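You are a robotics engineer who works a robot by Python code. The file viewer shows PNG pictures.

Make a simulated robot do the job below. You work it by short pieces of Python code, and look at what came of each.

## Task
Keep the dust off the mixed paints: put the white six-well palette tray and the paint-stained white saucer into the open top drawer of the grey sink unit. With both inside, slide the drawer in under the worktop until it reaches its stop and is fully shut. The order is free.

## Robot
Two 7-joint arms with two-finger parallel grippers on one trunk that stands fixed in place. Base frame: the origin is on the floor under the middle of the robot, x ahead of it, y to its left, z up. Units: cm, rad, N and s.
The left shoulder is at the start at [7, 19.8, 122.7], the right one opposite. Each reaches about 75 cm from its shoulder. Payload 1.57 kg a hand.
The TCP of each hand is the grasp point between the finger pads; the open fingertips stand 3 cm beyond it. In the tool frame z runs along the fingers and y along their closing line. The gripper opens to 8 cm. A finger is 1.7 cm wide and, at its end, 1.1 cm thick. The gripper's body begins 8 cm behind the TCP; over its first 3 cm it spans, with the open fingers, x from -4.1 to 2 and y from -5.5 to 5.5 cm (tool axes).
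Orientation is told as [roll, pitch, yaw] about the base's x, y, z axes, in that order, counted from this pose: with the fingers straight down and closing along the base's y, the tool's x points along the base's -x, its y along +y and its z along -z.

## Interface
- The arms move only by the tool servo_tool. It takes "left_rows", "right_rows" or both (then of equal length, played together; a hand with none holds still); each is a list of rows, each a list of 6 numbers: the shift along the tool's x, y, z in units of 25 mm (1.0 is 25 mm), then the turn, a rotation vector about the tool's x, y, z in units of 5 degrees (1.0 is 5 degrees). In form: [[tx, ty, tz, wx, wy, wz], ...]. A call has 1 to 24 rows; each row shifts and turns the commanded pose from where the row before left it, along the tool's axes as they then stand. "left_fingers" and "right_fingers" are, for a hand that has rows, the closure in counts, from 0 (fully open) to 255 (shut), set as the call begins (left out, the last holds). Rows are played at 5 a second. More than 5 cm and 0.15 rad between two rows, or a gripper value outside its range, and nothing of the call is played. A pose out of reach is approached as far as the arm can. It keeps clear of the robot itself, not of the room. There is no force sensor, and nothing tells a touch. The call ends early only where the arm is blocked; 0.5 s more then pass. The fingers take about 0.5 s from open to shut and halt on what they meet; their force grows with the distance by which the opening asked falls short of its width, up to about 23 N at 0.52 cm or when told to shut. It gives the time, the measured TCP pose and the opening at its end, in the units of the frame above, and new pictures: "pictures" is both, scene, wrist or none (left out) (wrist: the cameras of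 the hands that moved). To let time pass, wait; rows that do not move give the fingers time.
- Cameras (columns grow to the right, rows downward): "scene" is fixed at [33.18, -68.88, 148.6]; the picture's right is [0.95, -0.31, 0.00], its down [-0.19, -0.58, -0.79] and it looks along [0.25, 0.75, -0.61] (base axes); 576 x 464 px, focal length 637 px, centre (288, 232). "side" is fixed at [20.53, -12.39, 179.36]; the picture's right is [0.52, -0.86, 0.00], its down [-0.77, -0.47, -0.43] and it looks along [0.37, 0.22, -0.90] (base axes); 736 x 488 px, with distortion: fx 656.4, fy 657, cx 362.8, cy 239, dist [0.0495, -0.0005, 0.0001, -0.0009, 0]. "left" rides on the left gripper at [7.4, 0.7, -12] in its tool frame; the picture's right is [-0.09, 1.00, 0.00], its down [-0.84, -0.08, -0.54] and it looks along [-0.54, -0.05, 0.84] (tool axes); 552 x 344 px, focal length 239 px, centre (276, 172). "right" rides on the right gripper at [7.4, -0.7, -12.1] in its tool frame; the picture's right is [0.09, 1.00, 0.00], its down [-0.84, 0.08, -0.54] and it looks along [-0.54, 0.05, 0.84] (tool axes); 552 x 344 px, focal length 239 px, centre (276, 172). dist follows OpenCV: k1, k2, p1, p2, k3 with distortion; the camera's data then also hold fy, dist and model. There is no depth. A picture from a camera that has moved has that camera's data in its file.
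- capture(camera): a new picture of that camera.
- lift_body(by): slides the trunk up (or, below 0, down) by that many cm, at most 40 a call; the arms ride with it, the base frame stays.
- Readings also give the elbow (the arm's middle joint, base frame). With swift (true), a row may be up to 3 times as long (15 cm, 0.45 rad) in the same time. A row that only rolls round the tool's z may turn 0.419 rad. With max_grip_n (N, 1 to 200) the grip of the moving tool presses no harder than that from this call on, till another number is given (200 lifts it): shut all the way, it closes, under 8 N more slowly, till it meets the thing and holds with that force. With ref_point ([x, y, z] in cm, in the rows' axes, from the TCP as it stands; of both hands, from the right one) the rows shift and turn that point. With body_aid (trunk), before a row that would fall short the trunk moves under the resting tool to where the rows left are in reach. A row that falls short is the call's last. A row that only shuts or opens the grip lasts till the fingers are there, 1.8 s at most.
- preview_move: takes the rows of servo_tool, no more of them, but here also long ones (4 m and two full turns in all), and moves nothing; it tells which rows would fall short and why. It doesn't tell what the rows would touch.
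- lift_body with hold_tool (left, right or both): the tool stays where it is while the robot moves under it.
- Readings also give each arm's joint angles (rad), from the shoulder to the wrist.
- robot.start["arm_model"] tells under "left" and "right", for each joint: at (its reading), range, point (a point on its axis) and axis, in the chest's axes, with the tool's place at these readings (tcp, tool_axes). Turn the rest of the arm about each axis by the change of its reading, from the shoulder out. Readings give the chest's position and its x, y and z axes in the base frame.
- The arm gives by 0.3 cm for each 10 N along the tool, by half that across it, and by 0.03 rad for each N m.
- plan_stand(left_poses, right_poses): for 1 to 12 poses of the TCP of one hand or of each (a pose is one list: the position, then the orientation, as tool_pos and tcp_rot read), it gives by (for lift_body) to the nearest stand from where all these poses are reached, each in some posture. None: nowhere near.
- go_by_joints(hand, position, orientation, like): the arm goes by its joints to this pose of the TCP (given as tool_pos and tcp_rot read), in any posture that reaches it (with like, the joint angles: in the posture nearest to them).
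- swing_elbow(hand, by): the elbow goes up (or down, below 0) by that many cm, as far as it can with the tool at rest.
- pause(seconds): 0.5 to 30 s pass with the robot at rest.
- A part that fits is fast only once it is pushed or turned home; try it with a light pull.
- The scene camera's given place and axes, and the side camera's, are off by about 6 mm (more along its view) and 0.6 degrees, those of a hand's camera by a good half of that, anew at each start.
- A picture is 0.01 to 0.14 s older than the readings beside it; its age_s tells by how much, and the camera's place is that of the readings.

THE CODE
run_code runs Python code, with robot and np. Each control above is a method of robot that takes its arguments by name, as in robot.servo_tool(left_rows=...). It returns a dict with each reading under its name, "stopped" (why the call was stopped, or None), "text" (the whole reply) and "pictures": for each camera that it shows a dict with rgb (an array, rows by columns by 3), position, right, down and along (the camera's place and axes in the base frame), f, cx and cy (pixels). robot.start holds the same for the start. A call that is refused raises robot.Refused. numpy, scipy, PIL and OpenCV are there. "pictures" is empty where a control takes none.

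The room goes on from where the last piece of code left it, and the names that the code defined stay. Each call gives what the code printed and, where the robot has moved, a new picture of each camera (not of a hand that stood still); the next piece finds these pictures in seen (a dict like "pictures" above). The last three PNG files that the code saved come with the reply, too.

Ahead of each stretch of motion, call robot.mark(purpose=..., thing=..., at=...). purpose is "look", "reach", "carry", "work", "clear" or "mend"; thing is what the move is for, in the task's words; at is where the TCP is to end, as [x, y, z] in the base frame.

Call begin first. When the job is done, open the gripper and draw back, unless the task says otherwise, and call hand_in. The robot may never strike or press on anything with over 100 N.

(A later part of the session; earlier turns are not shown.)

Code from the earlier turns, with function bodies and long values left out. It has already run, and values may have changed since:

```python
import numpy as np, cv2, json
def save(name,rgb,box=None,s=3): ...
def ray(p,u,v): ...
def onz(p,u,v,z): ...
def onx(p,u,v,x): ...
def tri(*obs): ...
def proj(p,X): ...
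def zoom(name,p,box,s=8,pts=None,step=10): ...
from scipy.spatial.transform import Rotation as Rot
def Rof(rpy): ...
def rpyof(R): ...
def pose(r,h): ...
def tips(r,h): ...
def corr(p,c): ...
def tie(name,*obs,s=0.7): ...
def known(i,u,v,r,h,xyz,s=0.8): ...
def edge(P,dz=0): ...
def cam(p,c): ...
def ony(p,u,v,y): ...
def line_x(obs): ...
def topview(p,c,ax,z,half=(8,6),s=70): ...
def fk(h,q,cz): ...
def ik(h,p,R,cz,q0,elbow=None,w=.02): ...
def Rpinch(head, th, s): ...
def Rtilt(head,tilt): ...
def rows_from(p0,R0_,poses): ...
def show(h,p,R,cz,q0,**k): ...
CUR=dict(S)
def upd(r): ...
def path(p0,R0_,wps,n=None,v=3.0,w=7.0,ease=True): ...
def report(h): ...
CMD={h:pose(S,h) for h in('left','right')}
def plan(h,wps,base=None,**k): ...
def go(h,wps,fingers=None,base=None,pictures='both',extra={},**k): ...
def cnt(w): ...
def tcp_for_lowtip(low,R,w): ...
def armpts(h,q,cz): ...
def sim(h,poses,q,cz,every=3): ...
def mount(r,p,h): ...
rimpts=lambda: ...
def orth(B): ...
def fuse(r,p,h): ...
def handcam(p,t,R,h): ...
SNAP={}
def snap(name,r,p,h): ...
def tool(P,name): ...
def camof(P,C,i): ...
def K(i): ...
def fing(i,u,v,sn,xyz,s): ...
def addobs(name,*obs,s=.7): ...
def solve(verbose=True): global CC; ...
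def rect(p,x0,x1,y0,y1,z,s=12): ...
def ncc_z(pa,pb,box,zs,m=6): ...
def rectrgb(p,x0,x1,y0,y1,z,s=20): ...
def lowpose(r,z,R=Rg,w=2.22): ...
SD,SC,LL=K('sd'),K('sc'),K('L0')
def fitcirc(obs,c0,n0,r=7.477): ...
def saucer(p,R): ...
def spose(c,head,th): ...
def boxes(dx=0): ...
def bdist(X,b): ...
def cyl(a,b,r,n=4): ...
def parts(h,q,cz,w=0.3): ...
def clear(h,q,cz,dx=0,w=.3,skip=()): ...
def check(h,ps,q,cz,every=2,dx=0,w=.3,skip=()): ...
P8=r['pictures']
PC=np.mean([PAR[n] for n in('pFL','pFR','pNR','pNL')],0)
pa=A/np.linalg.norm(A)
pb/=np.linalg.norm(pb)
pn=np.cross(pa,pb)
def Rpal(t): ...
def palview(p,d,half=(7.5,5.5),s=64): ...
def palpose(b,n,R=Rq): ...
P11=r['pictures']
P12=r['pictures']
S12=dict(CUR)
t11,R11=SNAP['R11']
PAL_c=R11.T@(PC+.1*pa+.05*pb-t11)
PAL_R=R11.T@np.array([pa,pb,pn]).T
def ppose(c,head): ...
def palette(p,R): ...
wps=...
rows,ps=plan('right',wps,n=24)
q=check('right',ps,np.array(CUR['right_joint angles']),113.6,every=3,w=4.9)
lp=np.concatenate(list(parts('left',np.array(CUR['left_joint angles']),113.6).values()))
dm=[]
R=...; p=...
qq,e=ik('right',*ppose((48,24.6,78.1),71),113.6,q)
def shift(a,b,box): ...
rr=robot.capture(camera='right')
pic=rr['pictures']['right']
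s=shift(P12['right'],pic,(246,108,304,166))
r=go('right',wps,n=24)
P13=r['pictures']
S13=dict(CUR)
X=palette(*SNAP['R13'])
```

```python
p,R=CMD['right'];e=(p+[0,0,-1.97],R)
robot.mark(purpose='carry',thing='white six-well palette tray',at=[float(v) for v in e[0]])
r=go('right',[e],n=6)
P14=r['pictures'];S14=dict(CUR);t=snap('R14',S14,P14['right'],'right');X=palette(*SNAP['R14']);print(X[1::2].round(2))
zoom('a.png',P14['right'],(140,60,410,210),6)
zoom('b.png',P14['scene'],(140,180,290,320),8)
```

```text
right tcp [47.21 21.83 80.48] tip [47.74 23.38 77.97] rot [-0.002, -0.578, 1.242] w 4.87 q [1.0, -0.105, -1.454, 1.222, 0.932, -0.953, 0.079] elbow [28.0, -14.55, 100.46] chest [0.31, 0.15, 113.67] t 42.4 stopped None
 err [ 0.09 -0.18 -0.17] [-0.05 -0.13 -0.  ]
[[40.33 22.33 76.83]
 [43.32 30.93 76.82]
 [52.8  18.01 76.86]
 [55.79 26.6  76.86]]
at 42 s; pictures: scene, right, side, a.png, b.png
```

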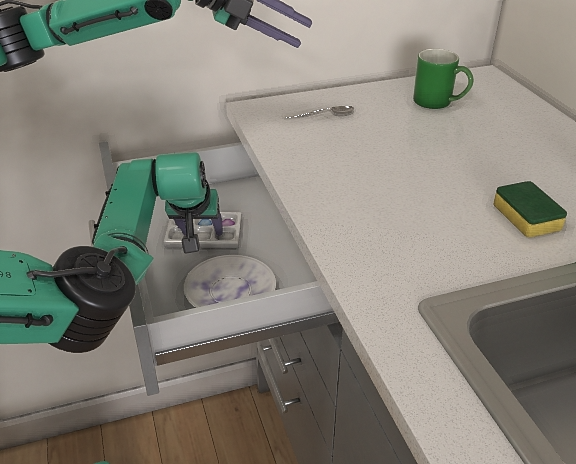

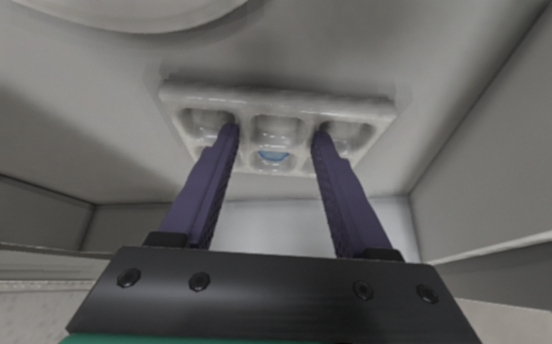

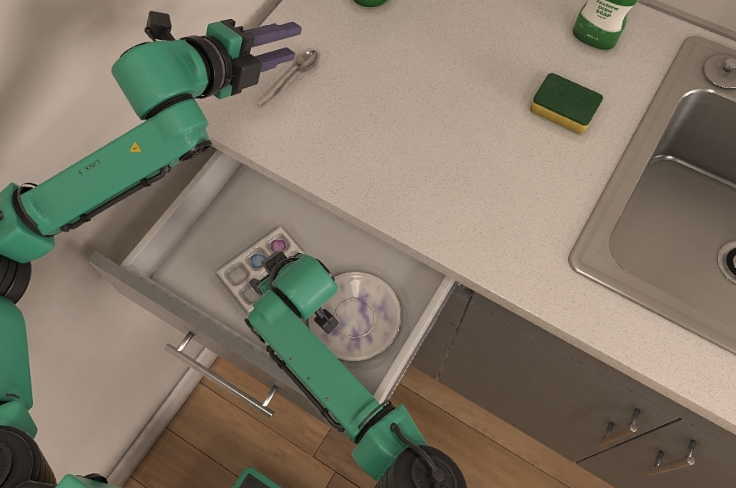

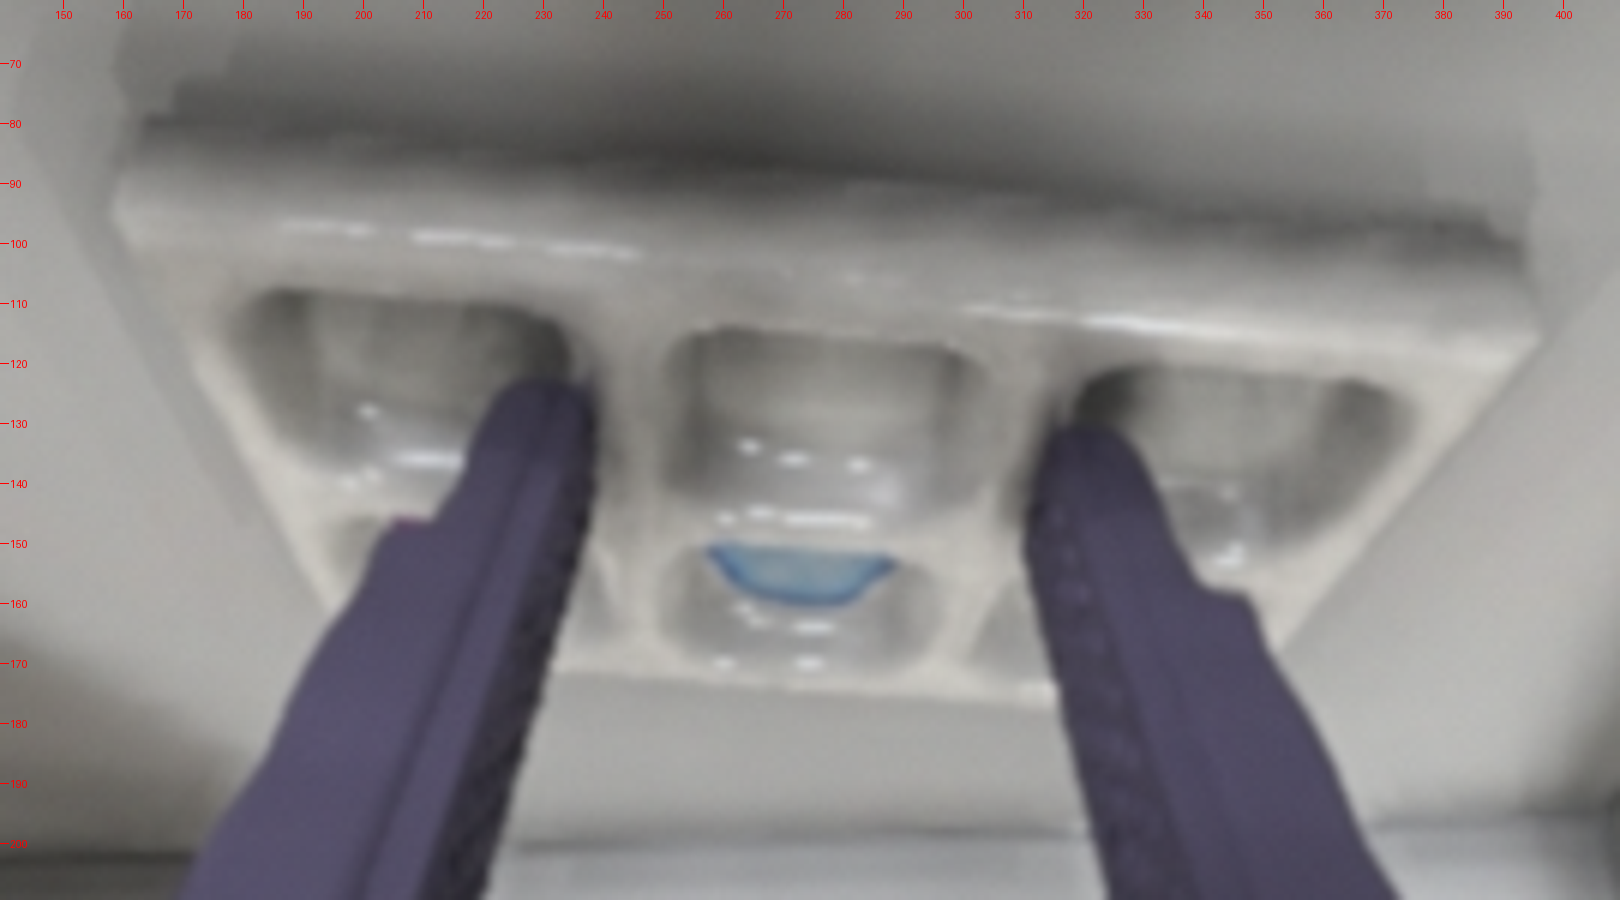

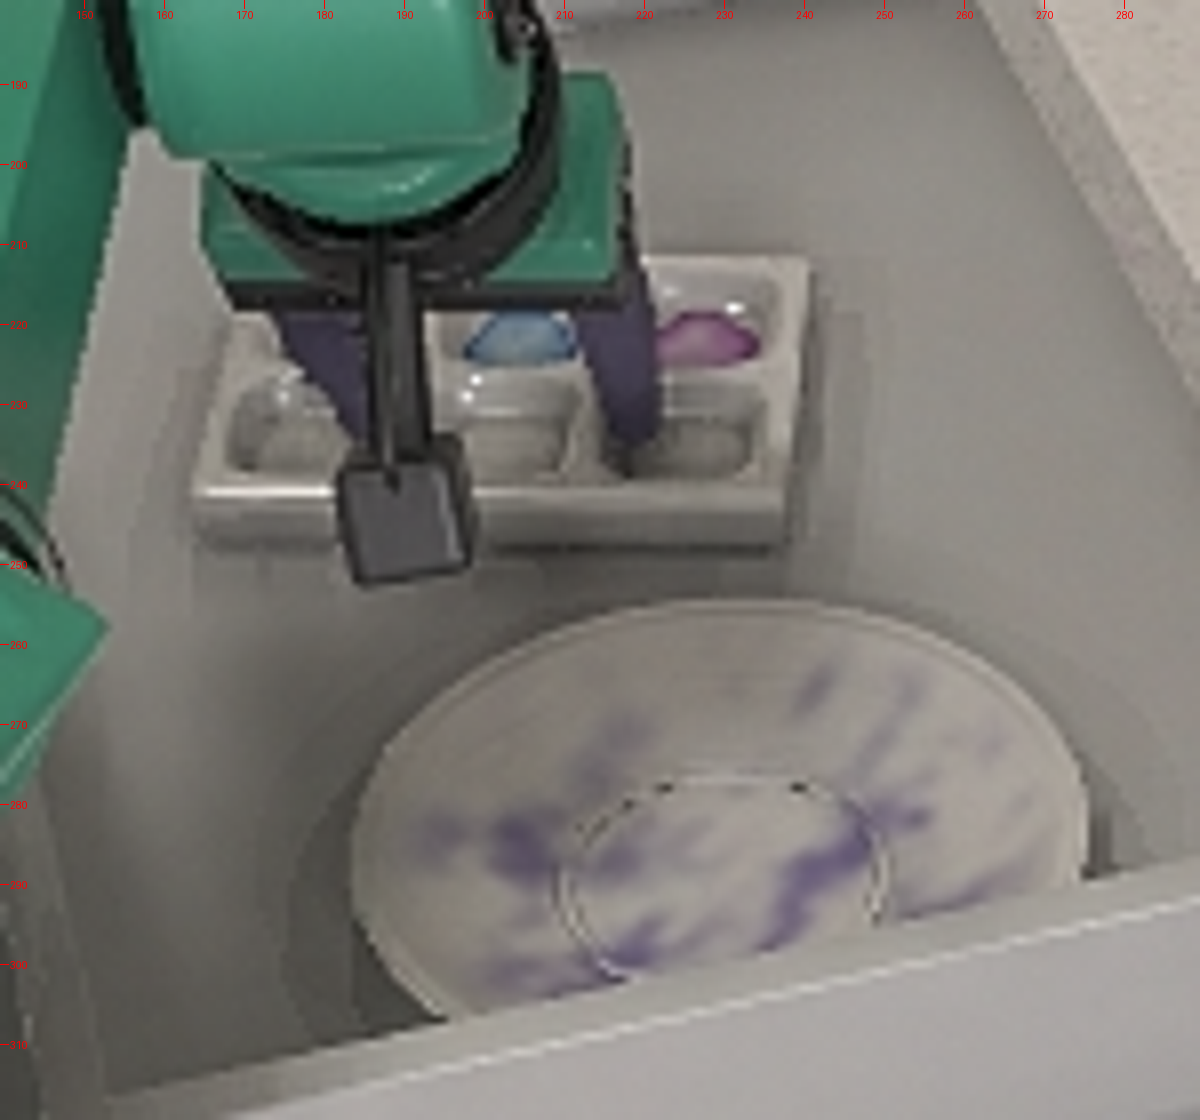

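```python
BAR=np.array([28.87,80.5]);WP=1.2
def pushpose(barx,head,tilt,y=17.5,gap=0):
    R=Rtilt(head,tilt)
    # finger pair's section 2 cm behind the tip, set against the bar's near side
    z2=np.array([R[0,2],R[2,2]]);z2/=np.linalg.norm(z2);nrm=np.array([-z2[1],z2[0]])
    n3=np.array([nrm[0],0,nrm[1]])
    sup=max(n3@(R@[x,yy,0]) for x in(-.85,.85) for yy in(-(WP/2+1.2),WP/2+1.2))
    c=np.array([barx,y,BAR[1]])-n3*(sup+.6)-[gap,0,0]
    return (c-1.0*R[:,2],R)
p,R=CMD['right']
up=(p+[-.4,-.8,4.5],R)
pre=pushpose(BAR[0],15,12,gap=1.3);print(pre[0],pre[0]+3*pre[1][:,2])
wpsOut=[(np.array([41,19.5,92.5]),Rtilt(50,24)),(np.array([29.5,17.5,94]),Rtilt(25,13)),(np.array([25.6,17.4,88]),Rtilt(16,12)),pre]
rows,psO=plan('right',wpsOut,base=up);print(len(rows))
q=check('right',psO,np.array(CUR['right_joint angles']),113.6,every=2,w=WP)
push=[pushpose(BAR[0]+d,15,12+28*d/30) for d in np.arange(0,30.1,5)]
for (p_,R_),d in zip(push,np.arange(0,30.1,5)):
    q,e=ik('right',p_,R_,113.6,q);print(d,p_.round(1),q.round(2),round(e,2),clear('right',q,113.6,dx=d,w=WP,skip=('handle',)))
print(robot.preview_move(right_rows=rows_from(p,R,[up]+wpsOut+push))['text'])
```

```text
[25.52897475 17.44618849 81.10032943] [26.13145657 17.60762301 78.16588663]
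16
0 [ 1.06 -0.06 -1.4   1.38  0.95 -1.09  0.17] 0.0 [ 29.  -15.8 102. ] elbow-front 11.1, fore-front 9.5, wrist-front 9.3, body-front 6.1, cam-front 5.7, fing-floor 5.8
2 [ 1.1  -0.05 -1.38  1.52  0.89 -1.27  0.41] 0.0 [ 29.4 -15.9 102.9] elbow-front 11.8, fore-front 11.3, wrist-front 11.3, body-front 8.1, cam-front 6.5, fing-fwall 7.9
4 [ 1.13 -0.09 -1.36  1.66  0.85 -1.53  0.73] 0.0 [ 29.6 -15.  103.7] elbow-front 12.0, fore-front 12.8, wrist-front 14.2, body-front 11.2, cam-front 10.5, fing-front 5.9
6 [ 1.09 -0.14 -1.36  1.79  0.85 -1.76  1.05] 0.0 [ 29.  -13.8 103. ] elbow-front 11.1, fore-front 12.8, wrist-front 16.0, body-front 12.7, cam-front 13.8, fing-front 2.7
8 [ 1.03 -0.22 -1.37  1.88  0.87 -1.97  1.37] 0.0 [ 27.8 -11.7 102. ] elbow-front 9.7, fore-front 11.7, wrist-front 18.1, body-front 13.9, cam-front 17.6, fing-front 3.6
10 [ 0.95 -0.24 -1.48  1.91  0.82 -1.99  1.59] 0.0 [ 26.5 -11.2 100.3] elbow-front 9.0, fore-front 10.5, wrist-front 16.4, body-front 12.4, cam-front 18.0, fing-front 4.2
12 [ 0.89 -0.21 -1.61  1.87  0.73 -1.88  1.66] 0.0 [ 25.5 -12.1  98.5] elbow-front 9.2, fore-front 9.5, wrist-front 11.7, body-front 7.7, cam-front 15.8, fing-handle 1.8
14 [ 0.85 -0.18 -1.69  1.81  0.68 -1.78  1.66] 0.0 [ 25.  -12.7  97.6] elbow-front 9.4, fore-front 8.9, wrist-front 8.7, body-front 5.1, cam-handle 14.0, fing-handle 1.3
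15 [ 0.85 -0.18 -1.7   1.79  0.67 -1.76  1.66] 0.0 [ 24.9 -12.7  97.5] elbow-front 9.4, fore-front 8.8, wrist-front 8.2, body-front 4.8, cam-handle 13.5, fing-handle 1.3
0.0 [26.8 17.4 81.1] [ 0.86 -0.17 -1.68  1.77  0.68 -1.74  1.63] 0.0 elbow-front 9.4, fore-front 8.6, wrist-front 7.4, body-front 3.6, cam-front 13.2, fing-front 3.9
5.0 [31.8 17.4 80.9] [ 0.92 -0.14 -1.67  1.7   0.64 -1.65  1.56] 0.0 elbow-front 12.9, fore-front 11.3, wrist-front 7.9, body-front 4.3, cam-front 13.7, fing-front 3.7
10.0 [36.8 17.4 80.8] [ 0.97 -0.13 -1.67  1.6   0.6  -1.55  1.5 ] 0.0 elbow-front 16.6, fore-front 14.1, wrist-front 8.5, body-front 4.9, cam-front 14.3, fing-front 3.6
15.0 [41.8 17.4 80.6] [ 1.01 -0.13 -1.67  1.47  0.57 -1.43  1.44] 0.0 elbow-front 20.5, fore-front 17.2, wrist-front 9.1, body-front 5.5, cam-front 14.9, fing-front 3.4
20.0 [46.8 17.4 80.4] [ 1.04 -0.15 -1.68  1.32  0.54 -1.29  1.39] 0.0 elbow-front 24.6, fore-front 18.1, wrist-front 9.7, body-front 6.1, cam-front 15.4, fing-front 3.2
25.0 [51.8 17.4 80.3] [ 1.07 -0.2  -1.7   1.11  0.52 -1.13  1.34] 0.0 elbow-top 28.0, fore-front 18.7, wrist-top 10.2, body-front 6.7, cam-front 15.8, fing-front 3.0
30.0 [56.9 17.3 80.1] [ 1.09 -0.31 -1.75  0.8   0.54 -0.92  1.29] 0.0 elbow-top 29.1, fore-top 14.9, wrist-top 6.1, body-top 3.1, cam-top 12.5, fing-cab 2.7
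every row is in reach
at 42 s; pictures: scene, side
```

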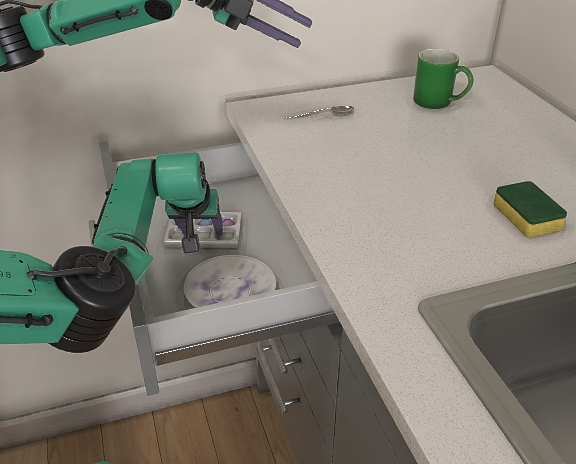

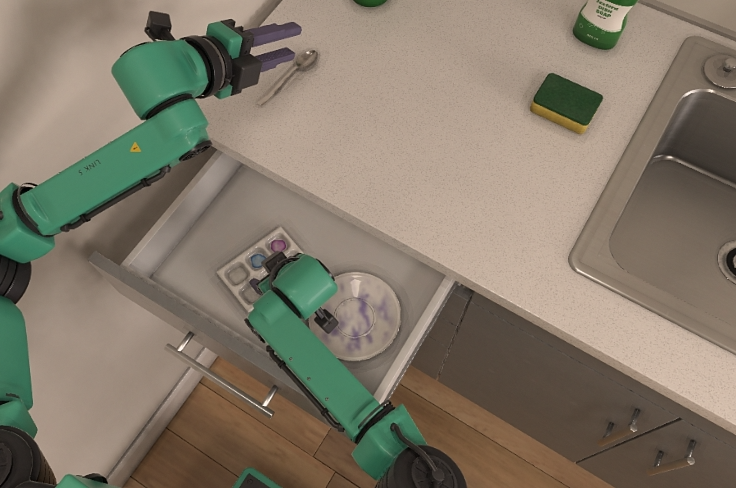

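```python
qLn=np.array(CUR['left_joint angles']);_,_,lpts,_=fk('left',qLn,113.6)
def seg(X,a,b):
    t=np.clip((X-a)@(b-a)/((b-a)@(b-a)),0,1);return np.linalg.norm(X-a-t[:,None]*(b-a),axis=1)
def selfgap(q):
    X=np.concatenate([v for k,v in parts('right',q,113.6,WP).items() if k!='elbow'])
    return dict(sh=round(seg(X,np.array([7,-13,113.6]),lpts[1]).min()-6,1),upper=round(seg(X,lpts[1],lpts[3]).min()-5,1),minx=round(X[:,0].min(),1))
for y,hd,t0,mid in[(17.5,15,12,13),(14.5,25,12,17),(14.5,25,12,13),(14,35,14,17)]:
    pre=pushpose(BAR[0],hd,t0,y=y,gap=1.3)
    W=[(np.array([41,17.5,92.5]),Rtilt(55,26)),(np.array([30,y,93.6]),Rtilt(hd+12,mid)),(np.array([pre[0][0]+.6,y,88]),Rtilt(hd+3,t0)),pre]
    rows,psO=plan('right',W,base=up);q=np.array(CUR['right_joint angles']);G=[];J=[]
    for p_,R_ in psO:
        q,e=ik('right',p_,R_,113.6,q);G.append(selfgap(q));J.append(q[5])
    print(y,hd,t0,mid,{k:min(g[k] for g in G) for k in G[0]},round(min(J),2),clear('right',q,113.6,w=WP),robot.preview_move(right_rows=rows_from(p,R,[up]+psO))['text'])
```

```text
17.5 15 12 13 {'sh': np.float64(0.6), 'upper': np.float64(3.1), 'minx': np.float64(11.7)} -1.98 elbow-front 9.4, fore-front 8.8, wrist-front 8.2, body-front 4.8, cam-handle 13.5, fing-handle 1.3 every row is in reach
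14.5 25 12 17 {'sh': np.float64(0.5), 'upper': np.float64(5.9), 'minx': np.float64(11.8)} -1.94 elbow-front 10.7, fore-front 8.6, wrist-front 8.2, body-front 4.8, cam-handle 13.1, fing-handle 1.2 every row is in reach
14.5 25 12 13 {'sh': np.float64(0.8), 'upper': np.float64(5.8), 'minx': np.float64(11.8)} -1.96 elbow-front 10.7, fore-front 8.6, wrist-front 8.2, body-front 4.8, cam-handle 13.1, fing-handle 1.2 every row is in reach
14 35 14 17 {'sh': np.float64(0.6), 'upper': np.float64(7.3), 'minx': np.float64(11.4)} -1.88 elbow-front 11.7, fore-front 8.6, wrist-front 8.3, body-front 5.1, cam-handle 12.6, fing-handle 1.2 every row is in reach
at 42 s; pictures: scene, side
```

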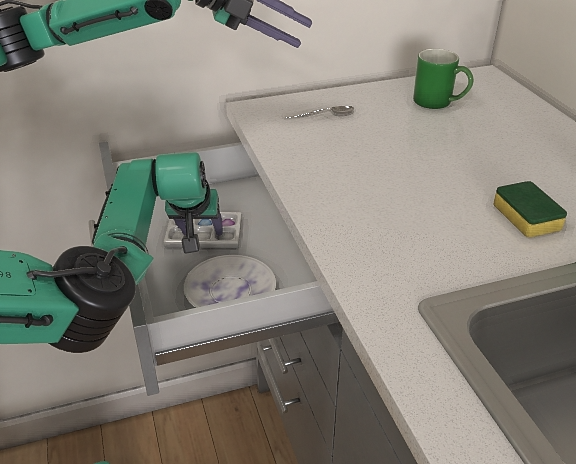

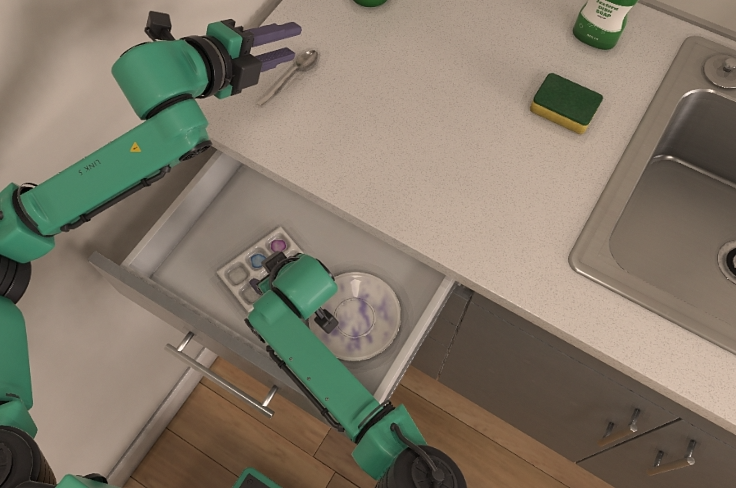

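```python
def selfgap(q,cz):
    X=np.concatenate([v for k,v in parts('right',q,cz,WP).items() if k!='elbow']);l=lpts+[0,0,cz-113.6]
    return dict(sh=round(seg(X,np.array([7,-13,cz]),l[1]).min()-6,1),upper=round(seg(X,l[1],l[3]).min()-5,1),minx=round(X[:,0].min(),1))
for dz,y,hd,t0,mid in[(9,15,25,6,8),(9,15,25,10,10),(9,15,40,10,12),(11,14,30,8,8),(0,15,40,4,8),(0,15,55,6,12)]:
    cz=113.6+dz;pre=pushpose(BAR[0],hd,t0,y=y,gap=1.3)
    W=[(np.array([40,18,93.5]),Rtilt(55,22)),(np.array([30,y,93.6]),Rtilt(hd+8,mid)),(np.array([pre[0][0]+.8,y,88]),Rtilt(hd+2,t0)),pre]
    rows,psO=plan('right',W,base=(p+[0,0,max(dz,4)],R));q=np.array(CUR['right_joint angles']);G=[];J=[];E=[]
    for p_,R_ in psO:
        q,e=ik('right',p_,R_,cz,q);G.append(selfgap(q,cz));J.append(q[5]);E.append(e)
    print(dz,y,hd,t0,mid,{k:float(min(g[k] for g in G)) for k in G[0]},round(min(J),2),round(max(E),2),clear('right',q,cz,w=WP))
    for d in np.arange(0,31.1,5.1):
        p_,R_=pushpose(BAR[0]+d,hd+(25-hd)*d/30,t0+(44-t0)*d/30,y=y);q,e=ik('right',p_,R_,cz,q)
    print('   end',q.round(2),round(e,2),clear('right',q,cz,dx=30,w=WP,skip=('handle',)))
print(onz(SD,100,487,118),onz(SD,30,467,118))
zoom('a.png',P8['left'],(420,150,552,344),5)
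zoom('b.png',P14['side'],(0,380,320,488),4)
```

```text
9 15 25 6 8 {'sh': 6.1, 'upper': 8.6, 'minx': 13.8} -1.83 0.0 elbow-front 16.2, fore-front 13.1, wrist-front 7.4, body-front 4.0, cam-front 13.2, fing-handle 1.2
   end [ 0.87 -0.36 -1.89  0.39  0.37 -0.42  1.28] 0.0 elbow-top 33.9, fore-top 14.3, wrist-top 5.8, body-top 2.8, cam-top 11.7, fing-cab 1.9
9 15 25 10 10 {'sh': 5.9, 'upper': 8.8, 'minx': 12.4} -1.82 0.0 elbow-front 16.4, fore-front 13.0, wrist-front 7.9, body-front 4.5, cam-handle 13.1, fing-handle 1.2
   end [ 0.88 -0.36 -1.9   0.4   0.38 -0.42  1.28] 0.0 elbow-top 33.9, fore-top 14.3, wrist-top 5.8, body-top 2.7, cam-top 11.7, fing-cab 1.9
9 15 40 10 12 {'sh': 6.1, 'upper': 9.7, 'minx': 12.7} -1.73 0.0 elbow-front 16.7, fore-front 13.0, wrist-front 7.8, body-front 4.7, cam-handle 12.3, fing-handle 1.1
   end [ 0.87 -0.37 -1.88  0.38  0.36 -0.42  1.27] 0.0 elbow-top 34.0, fore-top 14.4, wrist-top 5.8, body-top 2.8, cam-top 11.8, fing-cab 1.9
11 14 30 8 8 {'sh': 7.4, 'upper': 10.5, 'minx': 13.1} -1.77 0.0 elbow-front 18.1, fore-front 14.1, wrist-front 7.7, body-front 4.3, cam-handle 13.0, fing-handle 1.2
   end [ 0.94 -0.4  -2.57  0.33  0.74 -0.28  1.61] 0.21 elbow-top 34.2, fore-top 13.8, wrist-top 6.0, body-top 2.9, cam-top 11.8, fing-cab 2.1
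0 15 40 4 8 {'sh': 2.9, 'upper': 6.1, 'minx': 14.4} -1.92 0.0 elbow-front 10.1, fore-front 9.0, wrist-front 7.2, body-front 4.0, cam-front 11.9, fing-handle 1.1
   end [ 1.02 -0.06 -1.66  1.06  0.35 -0.82  1.19] 0.0 elbow-top 26.9, fore-top 14.5, wrist-top 5.8, body-top 2.8, cam-top 11.8, fing-cab 1.9
0 15 55 6 12 {'sh': 2.8, 'upper': 6.7, 'minx': 14.1} -1.83 0.0 elbow-front 10.6, fore-front 9.0, wrist-front 7.3, body-front 4.0, cam-front 10.6, fing-handle 1.1
   end [ 0.99 -0.07 -1.61  1.05  0.32 -0.84  1.16] 0.0 elbow-top 26.9, fore-top 14.5, wrist-top 5.9, body-top 2.8, cam-top 11.8, fing-cab 1.9
[ 13.13607416  10.26729427 118.        ] [ 11.27727518  16.59608909 118.        ]
Traceback (most recent call last):
  File "code40", line 17, in <module>
    zoom('b.png',P14['side'],(0,380,320,488),4)
                 ~~~^^^^^^^^
KeyError: 'side'
at 42 s; pictures: a.png
```

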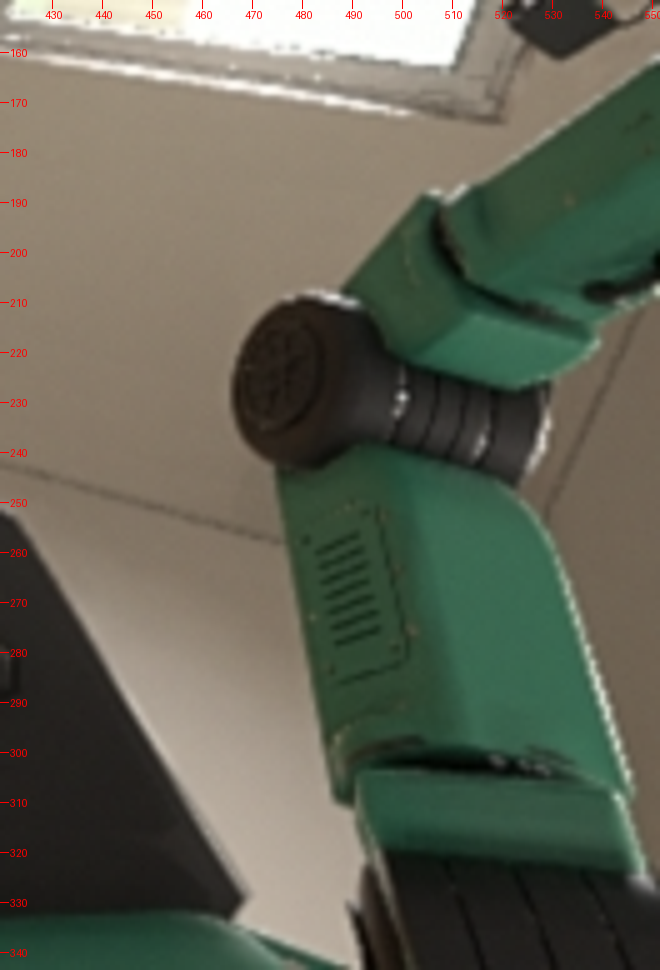

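```python
p,R=CMD['right']
robot.mark(purpose='clear',thing='white six-well palette tray',at=[float(v) for v in p+[0,0,6]])
r=upd(robot.servo_tool(right_rows=[[0]*6],right_fingers=cnt(6.6)));report('right')
assert CUR['right_gripper_width']>6.2
r=upd(robot.lift_body(by=6));report('right')
for h in CMD: CMD[h]=(CMD[h][0]+[0,0,6],CMD[h][1])
CZ=119.6;Y=15.5
pre=pushpose(BAR[0],35,3,y=Y,gap=1.3)
W=[(np.array([41,18.5,93]),Rtilt(58,22)),(np.array([30.5,Y,93.8]),Rtilt(43,7)),(np.array([pre[0][0]+.8,Y,88]),Rtilt(37,3)),pre]
rows,psO=plan('right',W);q=np.array(CUR['right_joint angles']);print(len(rows))
for k,(p_,R_) in enumerate(psO):
    q,e=ik('right',p_,R_,CZ,q)
    if k%2: print(k,q.round(2),selfgap(q,CZ),clear('right',q,CZ,w=3))
def pp(d,gap=0): return pushpose(BAR[0]+d,35-12*min(d,30)/30,3+39*min(d,30)/30,y=Y,gap=gap)
for d in np.arange(0,31.1,5.15):
    q,e=ik('right',*pp(d),CZ,q);print(round(d,1),q.round(2),round(e,2),clear('right',q,CZ,dx=d,w=WP,skip=('handle',)))
print(robot.preview_move(right_rows=rows_from(*CMD['right'],W+[pp(d) for d in np.arange(0,31.1,3.1)]))['text'])
```

```text
right tcp [47.2  21.88 80.49] tip [47.73 23.43 77.98] rot [-0.001, -0.577, 1.24] w 6.51 q [1.002, -0.11, -1.454, 1.215, 0.934, -0.955, 0.077] elbow [27.7, -14.59, 100.75] chest [0.28, 0.13, 113.67] t 43.1 stopped None
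right tcp [47.06 21.93 86.63] tip [47.59 23.48 84.12] rot [-0.001, -0.577, 1.24] w 6.51 q [1.016, -0.106, -1.471, 1.218, 0.948, -0.944, 0.086] elbow [27.91, -14.63, 107.01] chest [0.25, 0.18, 119.61] t 44.4 stopped None
16
1 [ 1.03 -0.09 -1.46  1.31  0.92 -1.04  0.19] {'sh': np.float64(15.0), 'upper': np.float64(21.2), 'minx': np.float64(24.7)} elbow-front 15.6, fore-front 14.1, wrist-front 11.4, body-front 8.0, cam-front 6.8, fing-fwall 8.1
3 [ 1.07 -0.03 -1.44  1.54  0.88 -1.28  0.45] {'sh': np.float64(15.0), 'upper': np.float64(17.5), 'minx': np.float64(25.1)} elbow-front 16.5, fore-front 16.0, wrist-front 14.1, body-front 10.8, cam-front 9.9, fing-front 6.7
5 [ 1.07 -0.03 -1.44  1.7   0.88 -1.5   0.68] {'sh': np.float64(13.1), 'upper': np.float64(14.0), 'minx': np.float64(25.0)} elbow-front 16.5, fore-front 16.6, wrist-front 15.7, body-front 12.6, cam-front 12.6, fing-front 3.4
7 [ 1.03 -0.05 -1.45  1.84  0.92 -1.71  0.92] {'sh': np.float64(8.6), 'upper': np.float64(10.5), 'minx': np.float64(21.1)} elbow-front 15.8, fore-front 16.7, wrist-front 17.2, body-front 13.4, cam-front 15.6, fing-front 2.9
9 [ 0.98 -0.1  -1.47  1.88  0.94 -1.83  1.12] {'sh': np.float64(5.5), 'upper': np.float64(7.7), 'minx': np.float64(17.7)} elbow-front 14.6, fore-front 16.1, wrist-front 17.4, body-front 13.3, cam-front 17.1, fing-front 2.7
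11 [ 0.89 -0.11 -1.59  1.84  0.88 -1.77  1.22] {'sh': np.float64(6.0), 'upper': np.float64(8.3), 'minx': np.float64(15.5)} elbow-front 13.6, fore-front 14.0, wrist-front 12.9, body-front 8.9, cam-front 15.0, fing-handle 4.0
13 [ 0.84 -0.1  -1.69  1.76  0.8  -1.66  1.24] {'sh': np.float64(9.0), 'upper': np.float64(11.2), 'minx': np.float64(14.8)} elbow-front 13.7, fore-front 12.4, wrist-front 8.8, body-front 5.0, cam-front 12.9, fing-handle 0.7
15 [ 0.81 -0.1  -1.72  1.71  0.77 -1.61  1.24] {'sh': np.float64(10.7), 'upper': np.float64(12.8), 'minx': np.float64(14.7)} elbow-front 13.9, fore-front 11.7, wrist-front 7.1, body-front 3.8, cam-front 12.2, fing-handle 0.6
0.0 [ 0.83 -0.1  -1.71  1.68  0.79 -1.59  1.2 ] 0.0 elbow-front 13.8, fore-front 11.6, wrist-front 6.5, body-front 2.7, cam-front 10.9, fing-front 4.2
5.2 [ 0.87 -0.05 -1.7   1.64  0.71 -1.48  1.17] 0.0 elbow-front 17.3, fore-front 13.8, wrist-front 7.0, body-front 3.5, cam-front 11.8, fing-front 4.1
10.3 [ 0.89 -0.02 -1.69  1.56  0.63 -1.36  1.15] 0.0 elbow-front 20.9, fore-front 16.1, wrist-front 7.7, body-front 4.2, cam-front 12.6, fing-front 3.8
15.4 [ 0.92 -0.02 -1.69  1.44  0.56 -1.22  1.15] 0.0 elbow-front 24.6, fore-front 16.9, wrist-front 8.4, body-front 5.0, cam-front 13.5, fing-front 3.6
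20.6 [ 0.93 -0.04 -1.7   1.27  0.48 -1.06  1.15] 0.0 elbow-front 28.3, fore-front 17.7, wrist-front 9.2, body-front 5.8, cam-front 14.4, fing-front 3.3
25.8 [ 0.94 -0.11 -1.71  1.04  0.41 -0.88  1.18] 0.0 elbow-top 29.9, fore-top 18.0, wrist-top 9.4, body-front 6.6, cam-front 15.1, fing-front 3.0
30.9 [ 0.95 -0.28 -1.77  0.63  0.44 -0.63  1.18] 0.0 elbow-top 31.4, fore-top 13.9, wrist-top 5.2, body-top 2.2, cam-top 11.3, fing-cab 1.9
every row is in reach
at 44 s; pictures: scene, right, left, side
```

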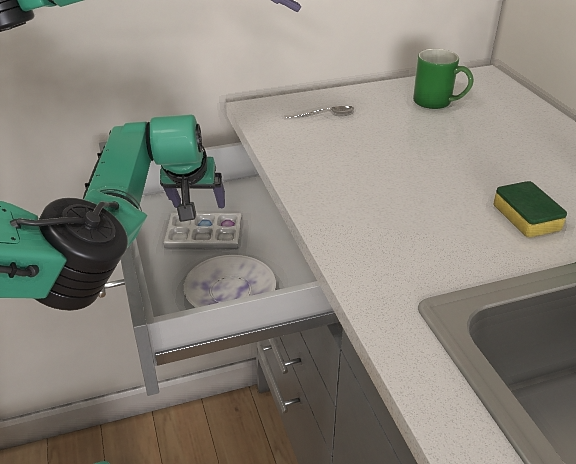

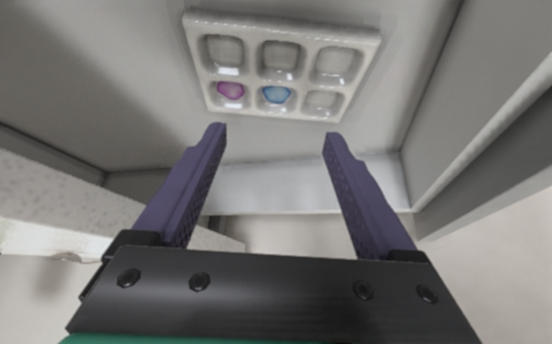

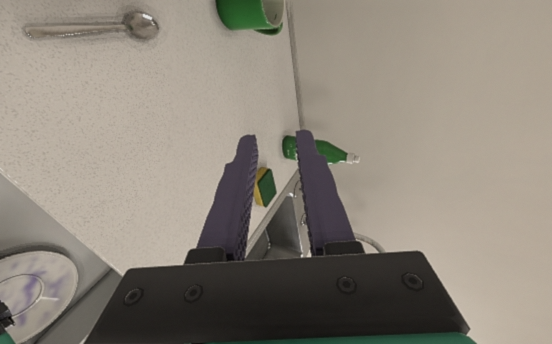

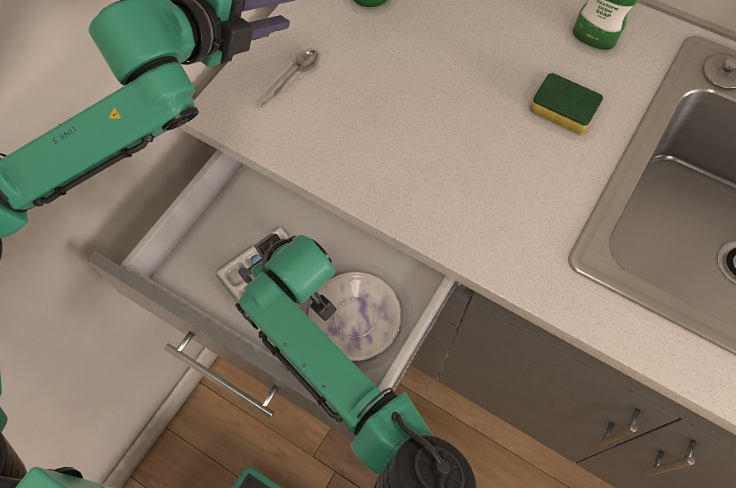

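```python
robot.mark(purpose='reach',thing='top drawer handle',at=[float(v) for v in pre[0]])
r=go('right',W,fingers=cnt(WP),n=18)
P15=r['pictures'];S15=dict(CUR);t=snap('R15',S15,P15['right'],'right');print(t,pre[0])
zoom('a.png',P15['right'],(100,20,460,260),4,proj(K('R15'),[[28.87,y,80.5] for y in np.arange(9,29.3,1)]),step=20)
```

```text
right tcp [25.16 15.37 81.12] tip [25.29 15.45 78.12] rot [-0.005, -0.051, 0.614] w 1.19 q [0.867, -0.091, -1.765, 1.73, 0.81, -1.573, 1.274] elbow [25.53, -14.89, 103.43] chest [0.2, 0.17, 119.65] t 48.3 stopped None
 err [-0.04 -0.1  -0.28] [-0.28 -0.1   0.16]
[25.19948053 15.48601123 81.15072309] [25.20119055 15.46998133 81.39877714]
at 48 s; pictures: scene, right, side, a.png
```

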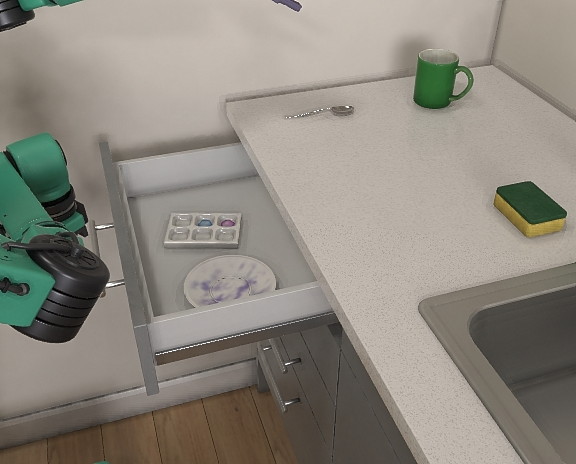

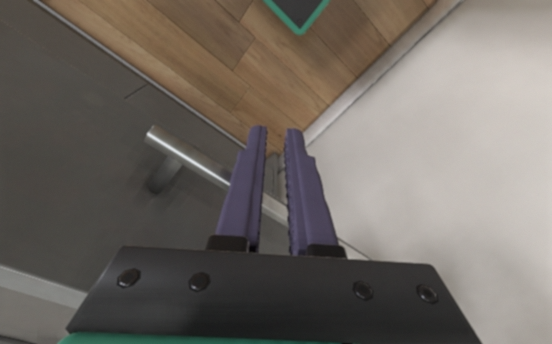

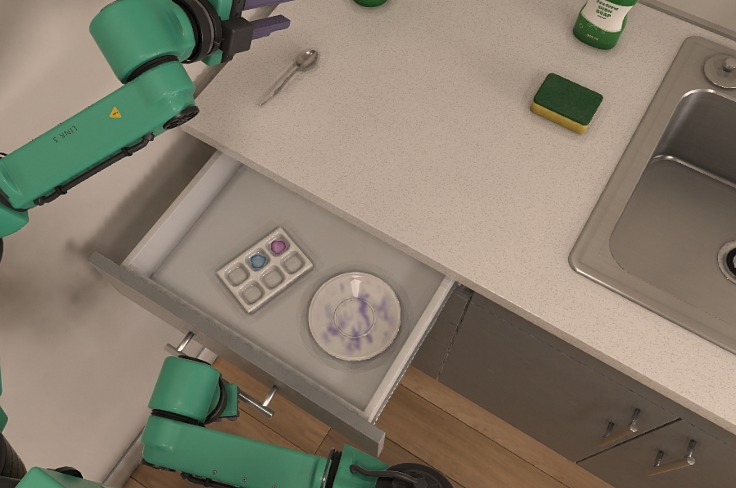

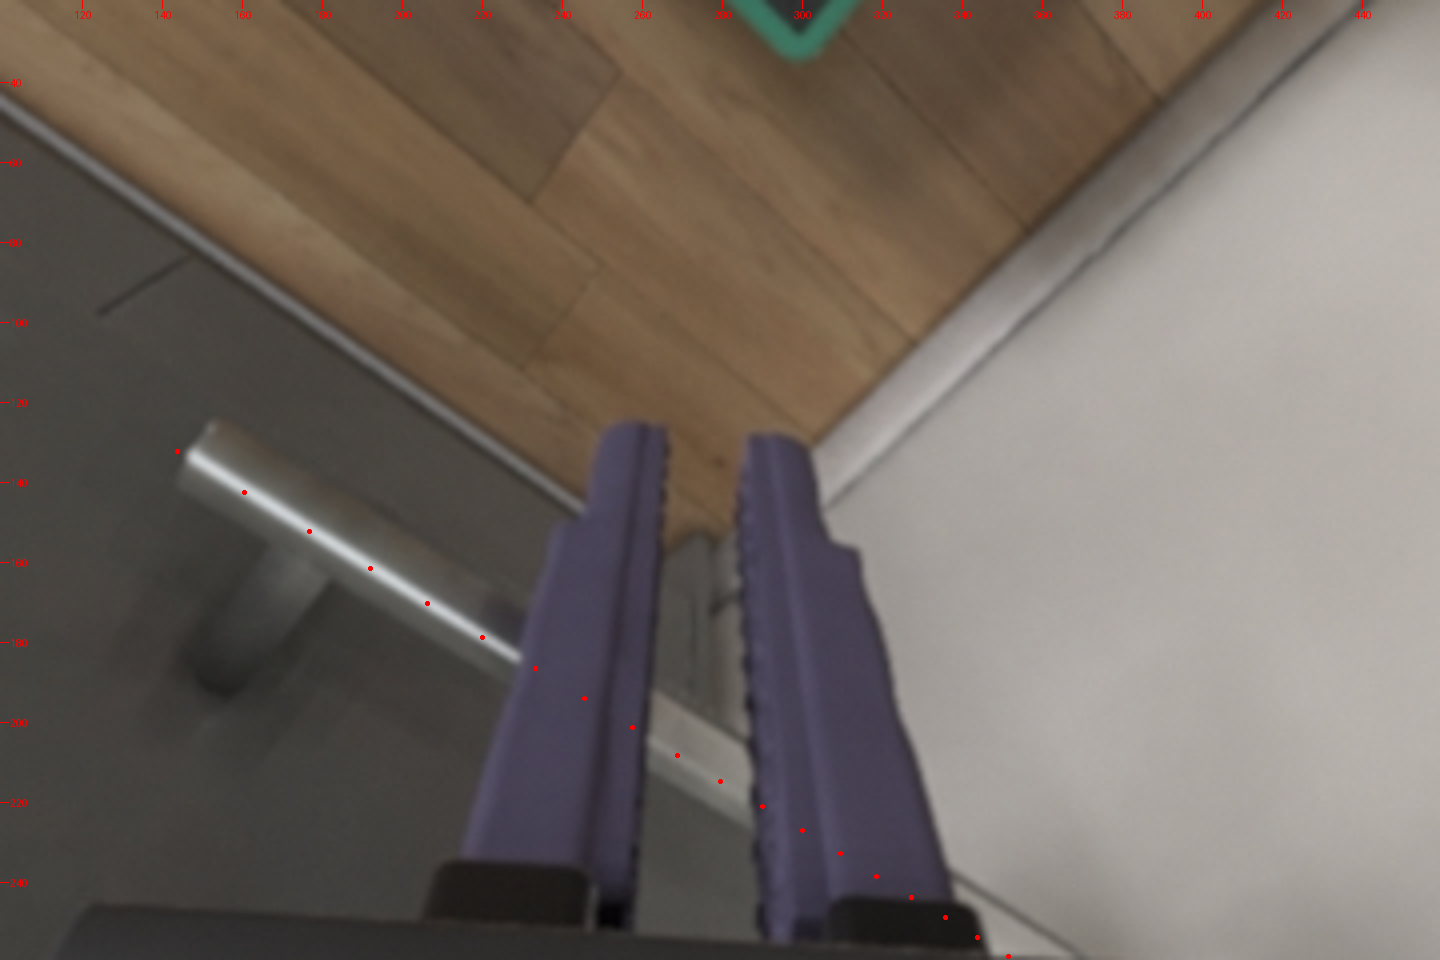

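```python
def pp2(d,gap=0):
    p_,R_=pp(max(d,0),gap=gap+max(-d,0));return (p_-.55*R_[:,2],R_)
g_=np.linspace(0,1,1001);vel=np.minimum(1,np.minimum(g_/.3,(1-g_)/.2)+.08);c_=np.r_[0,np.cumsum((vel[1:]+vel[:-1])/2)]
ds=-1.3+28.3*np.interp(np.arange(1,25)/24,g_,c_/c_[-1]);print(ds.round(1))
ps=[pp2(d) for d in ds];rows=rows_from(*CMD['right'],ps)
pv=robot.preview_move(right_rows=rows)['text'];assert 'every row' in pv,pv
robot.mark(purpose='work',thing='top drawer',at=[float(v) for v in pp2(30)[0]])
r=upd(robot.servo_tool(right_rows=rows,pictures='both'));CMD['right']=ps[-1];report('right')
P16=r['pictures'];S16=dict(CUR);t=snap('R16',S16,P16['right'],'right');print(t-ps[-1][0])
zoom('a.png',P16['right'],(0,0,552,280),3,proj(K('R16'),[[28.87+27,y,80.5] for y in np.arange(9,29.3,1)]),step=20)
zoom('b.png',P16['scene'],(200,90,400,420),4,step=20)
```

```text
[-1.1 -0.6 -0.   0.8  1.9  3.2  4.6  6.1  7.6  9.1 10.6 12.1 13.6 15.1
 16.6 18.1 19.6 21.1 22.6 24.  25.2 26.1 26.7 27. ]
right tcp [53.29 14.81 80.42] tip [54.97 15.57 78.05] rot [0.001, -0.662, 0.421] w 1.14 q [0.953, -0.087, -1.723, 1.051, 0.386, -0.86, 1.216] elbow [26.85, -14.74, 105.24] chest [0.24, 0.16, 119.64] t 53.5 stopped None
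[-0.08668827 -0.25248431 -0.18827575]
at 53 s; pictures: scene, right, side, a.png, b.png
```

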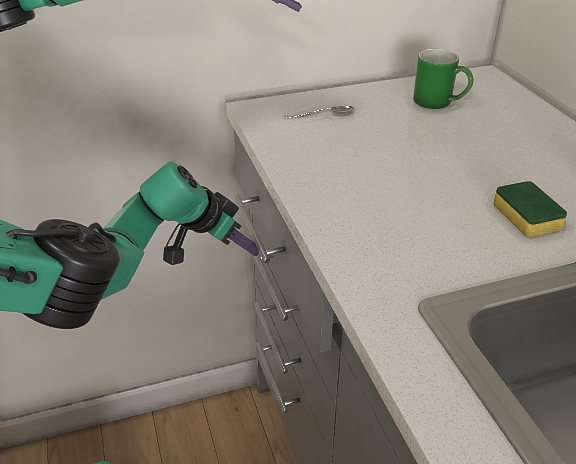

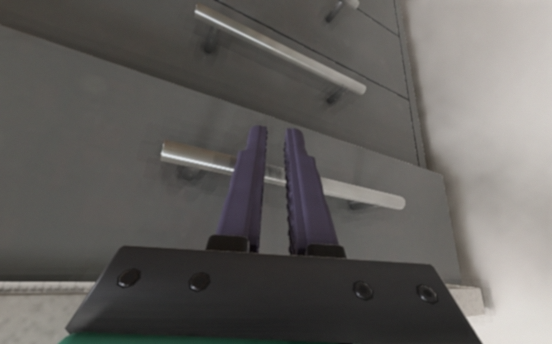

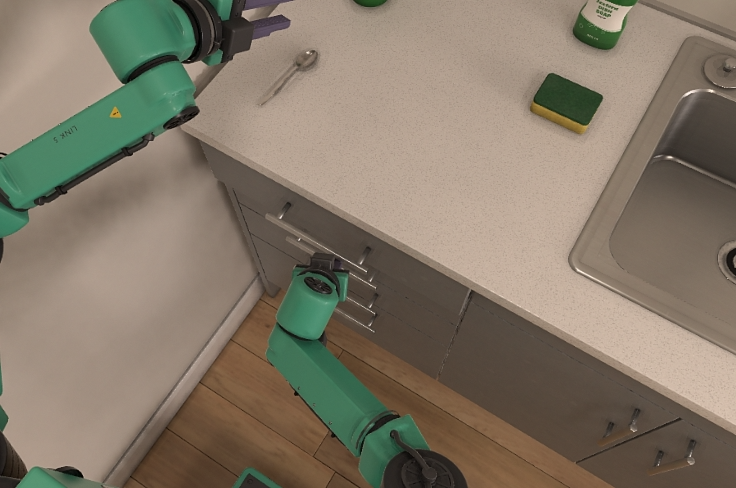

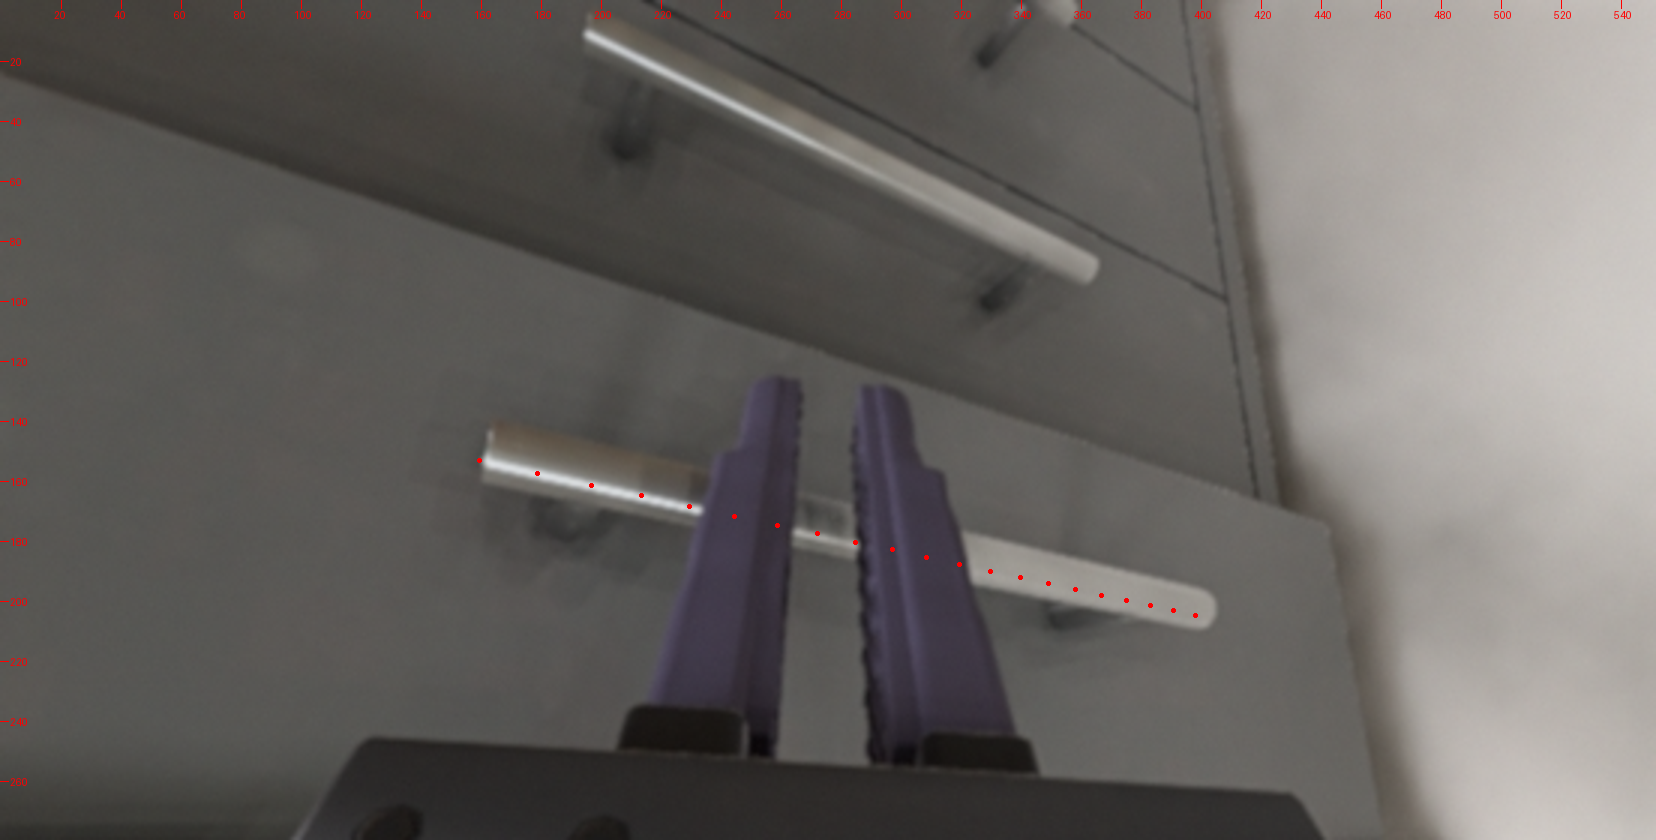

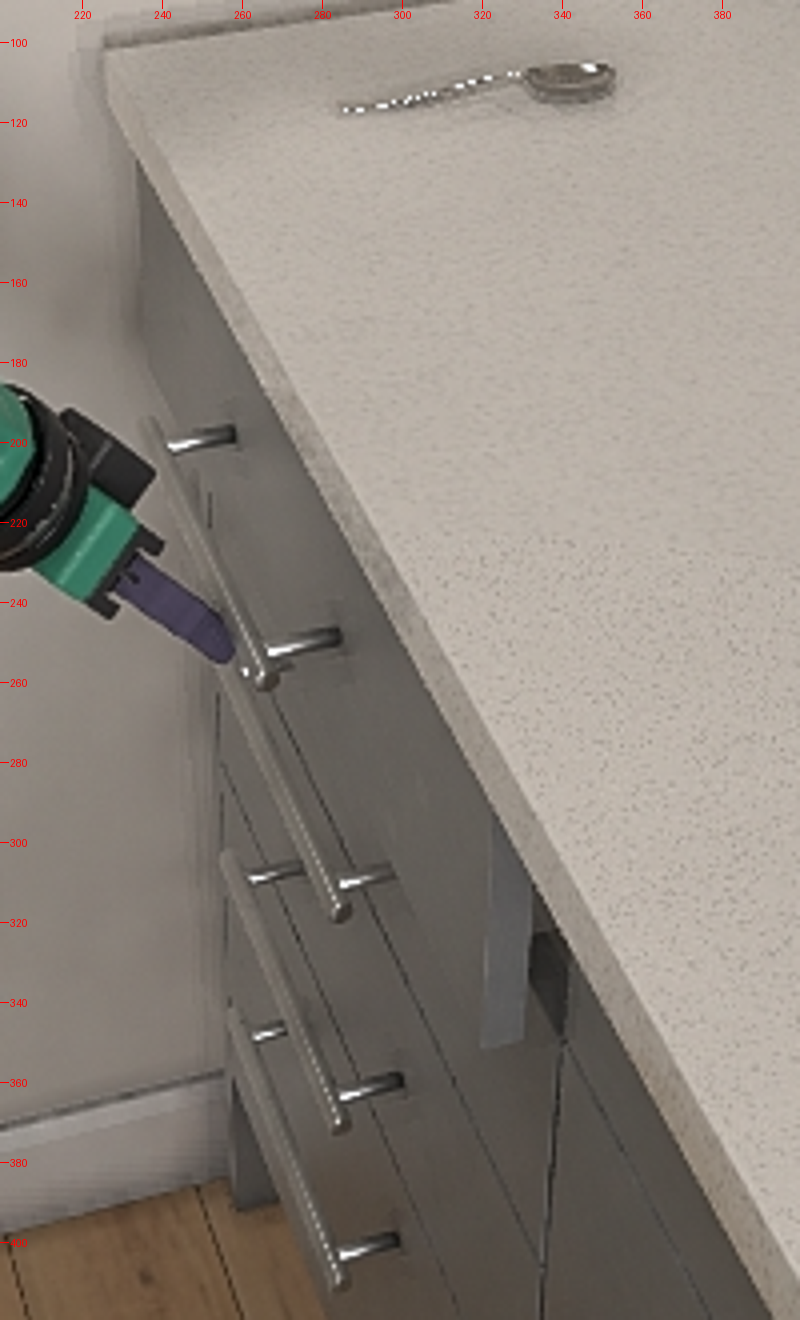

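```python
P16=dict(seen)
print('front corner',ony(SC,320,351.3,-6.78),ony(SC,330.7,349.7,-6.78),'cabinet face',ony(SC,340.7,349.7,-6.9),ony(SC,335,406,-6.9))
print('handle ends',[ony(SC,u,v,9.0).round(2) for u,v in[(266,259.5),(284.7,317.7),(285,371),(284.5,410)]])
print('hand cam',ony(K('R16'),161,151,9.0),ony(K('R16'),195.5,10.5,9.0))
zoom('a.png',P16['scene'],(250,230,360,420),7)
zoom('b.png',P16['side'],(330,230,490,350),8)
```

```text
front corner [59.42035519 -6.78       73.43182541] [61.21947671 -6.78       73.17236565] cabinet face [62.88395652 -6.9        72.72022649] [62.63139557 -6.9        58.671066  ]
handle ends [array([55.55,  9.  , 80.51]), array([58.8,  9. , 65.9]), array([58.85,  9.  , 51.25]), array([58.73,  9.  , 39.08])]
hand cam [66.35856424  9.         76.50119156] [  5.48351083   9.         127.63734343]
at 53 s; pictures: a.png, b.png
```

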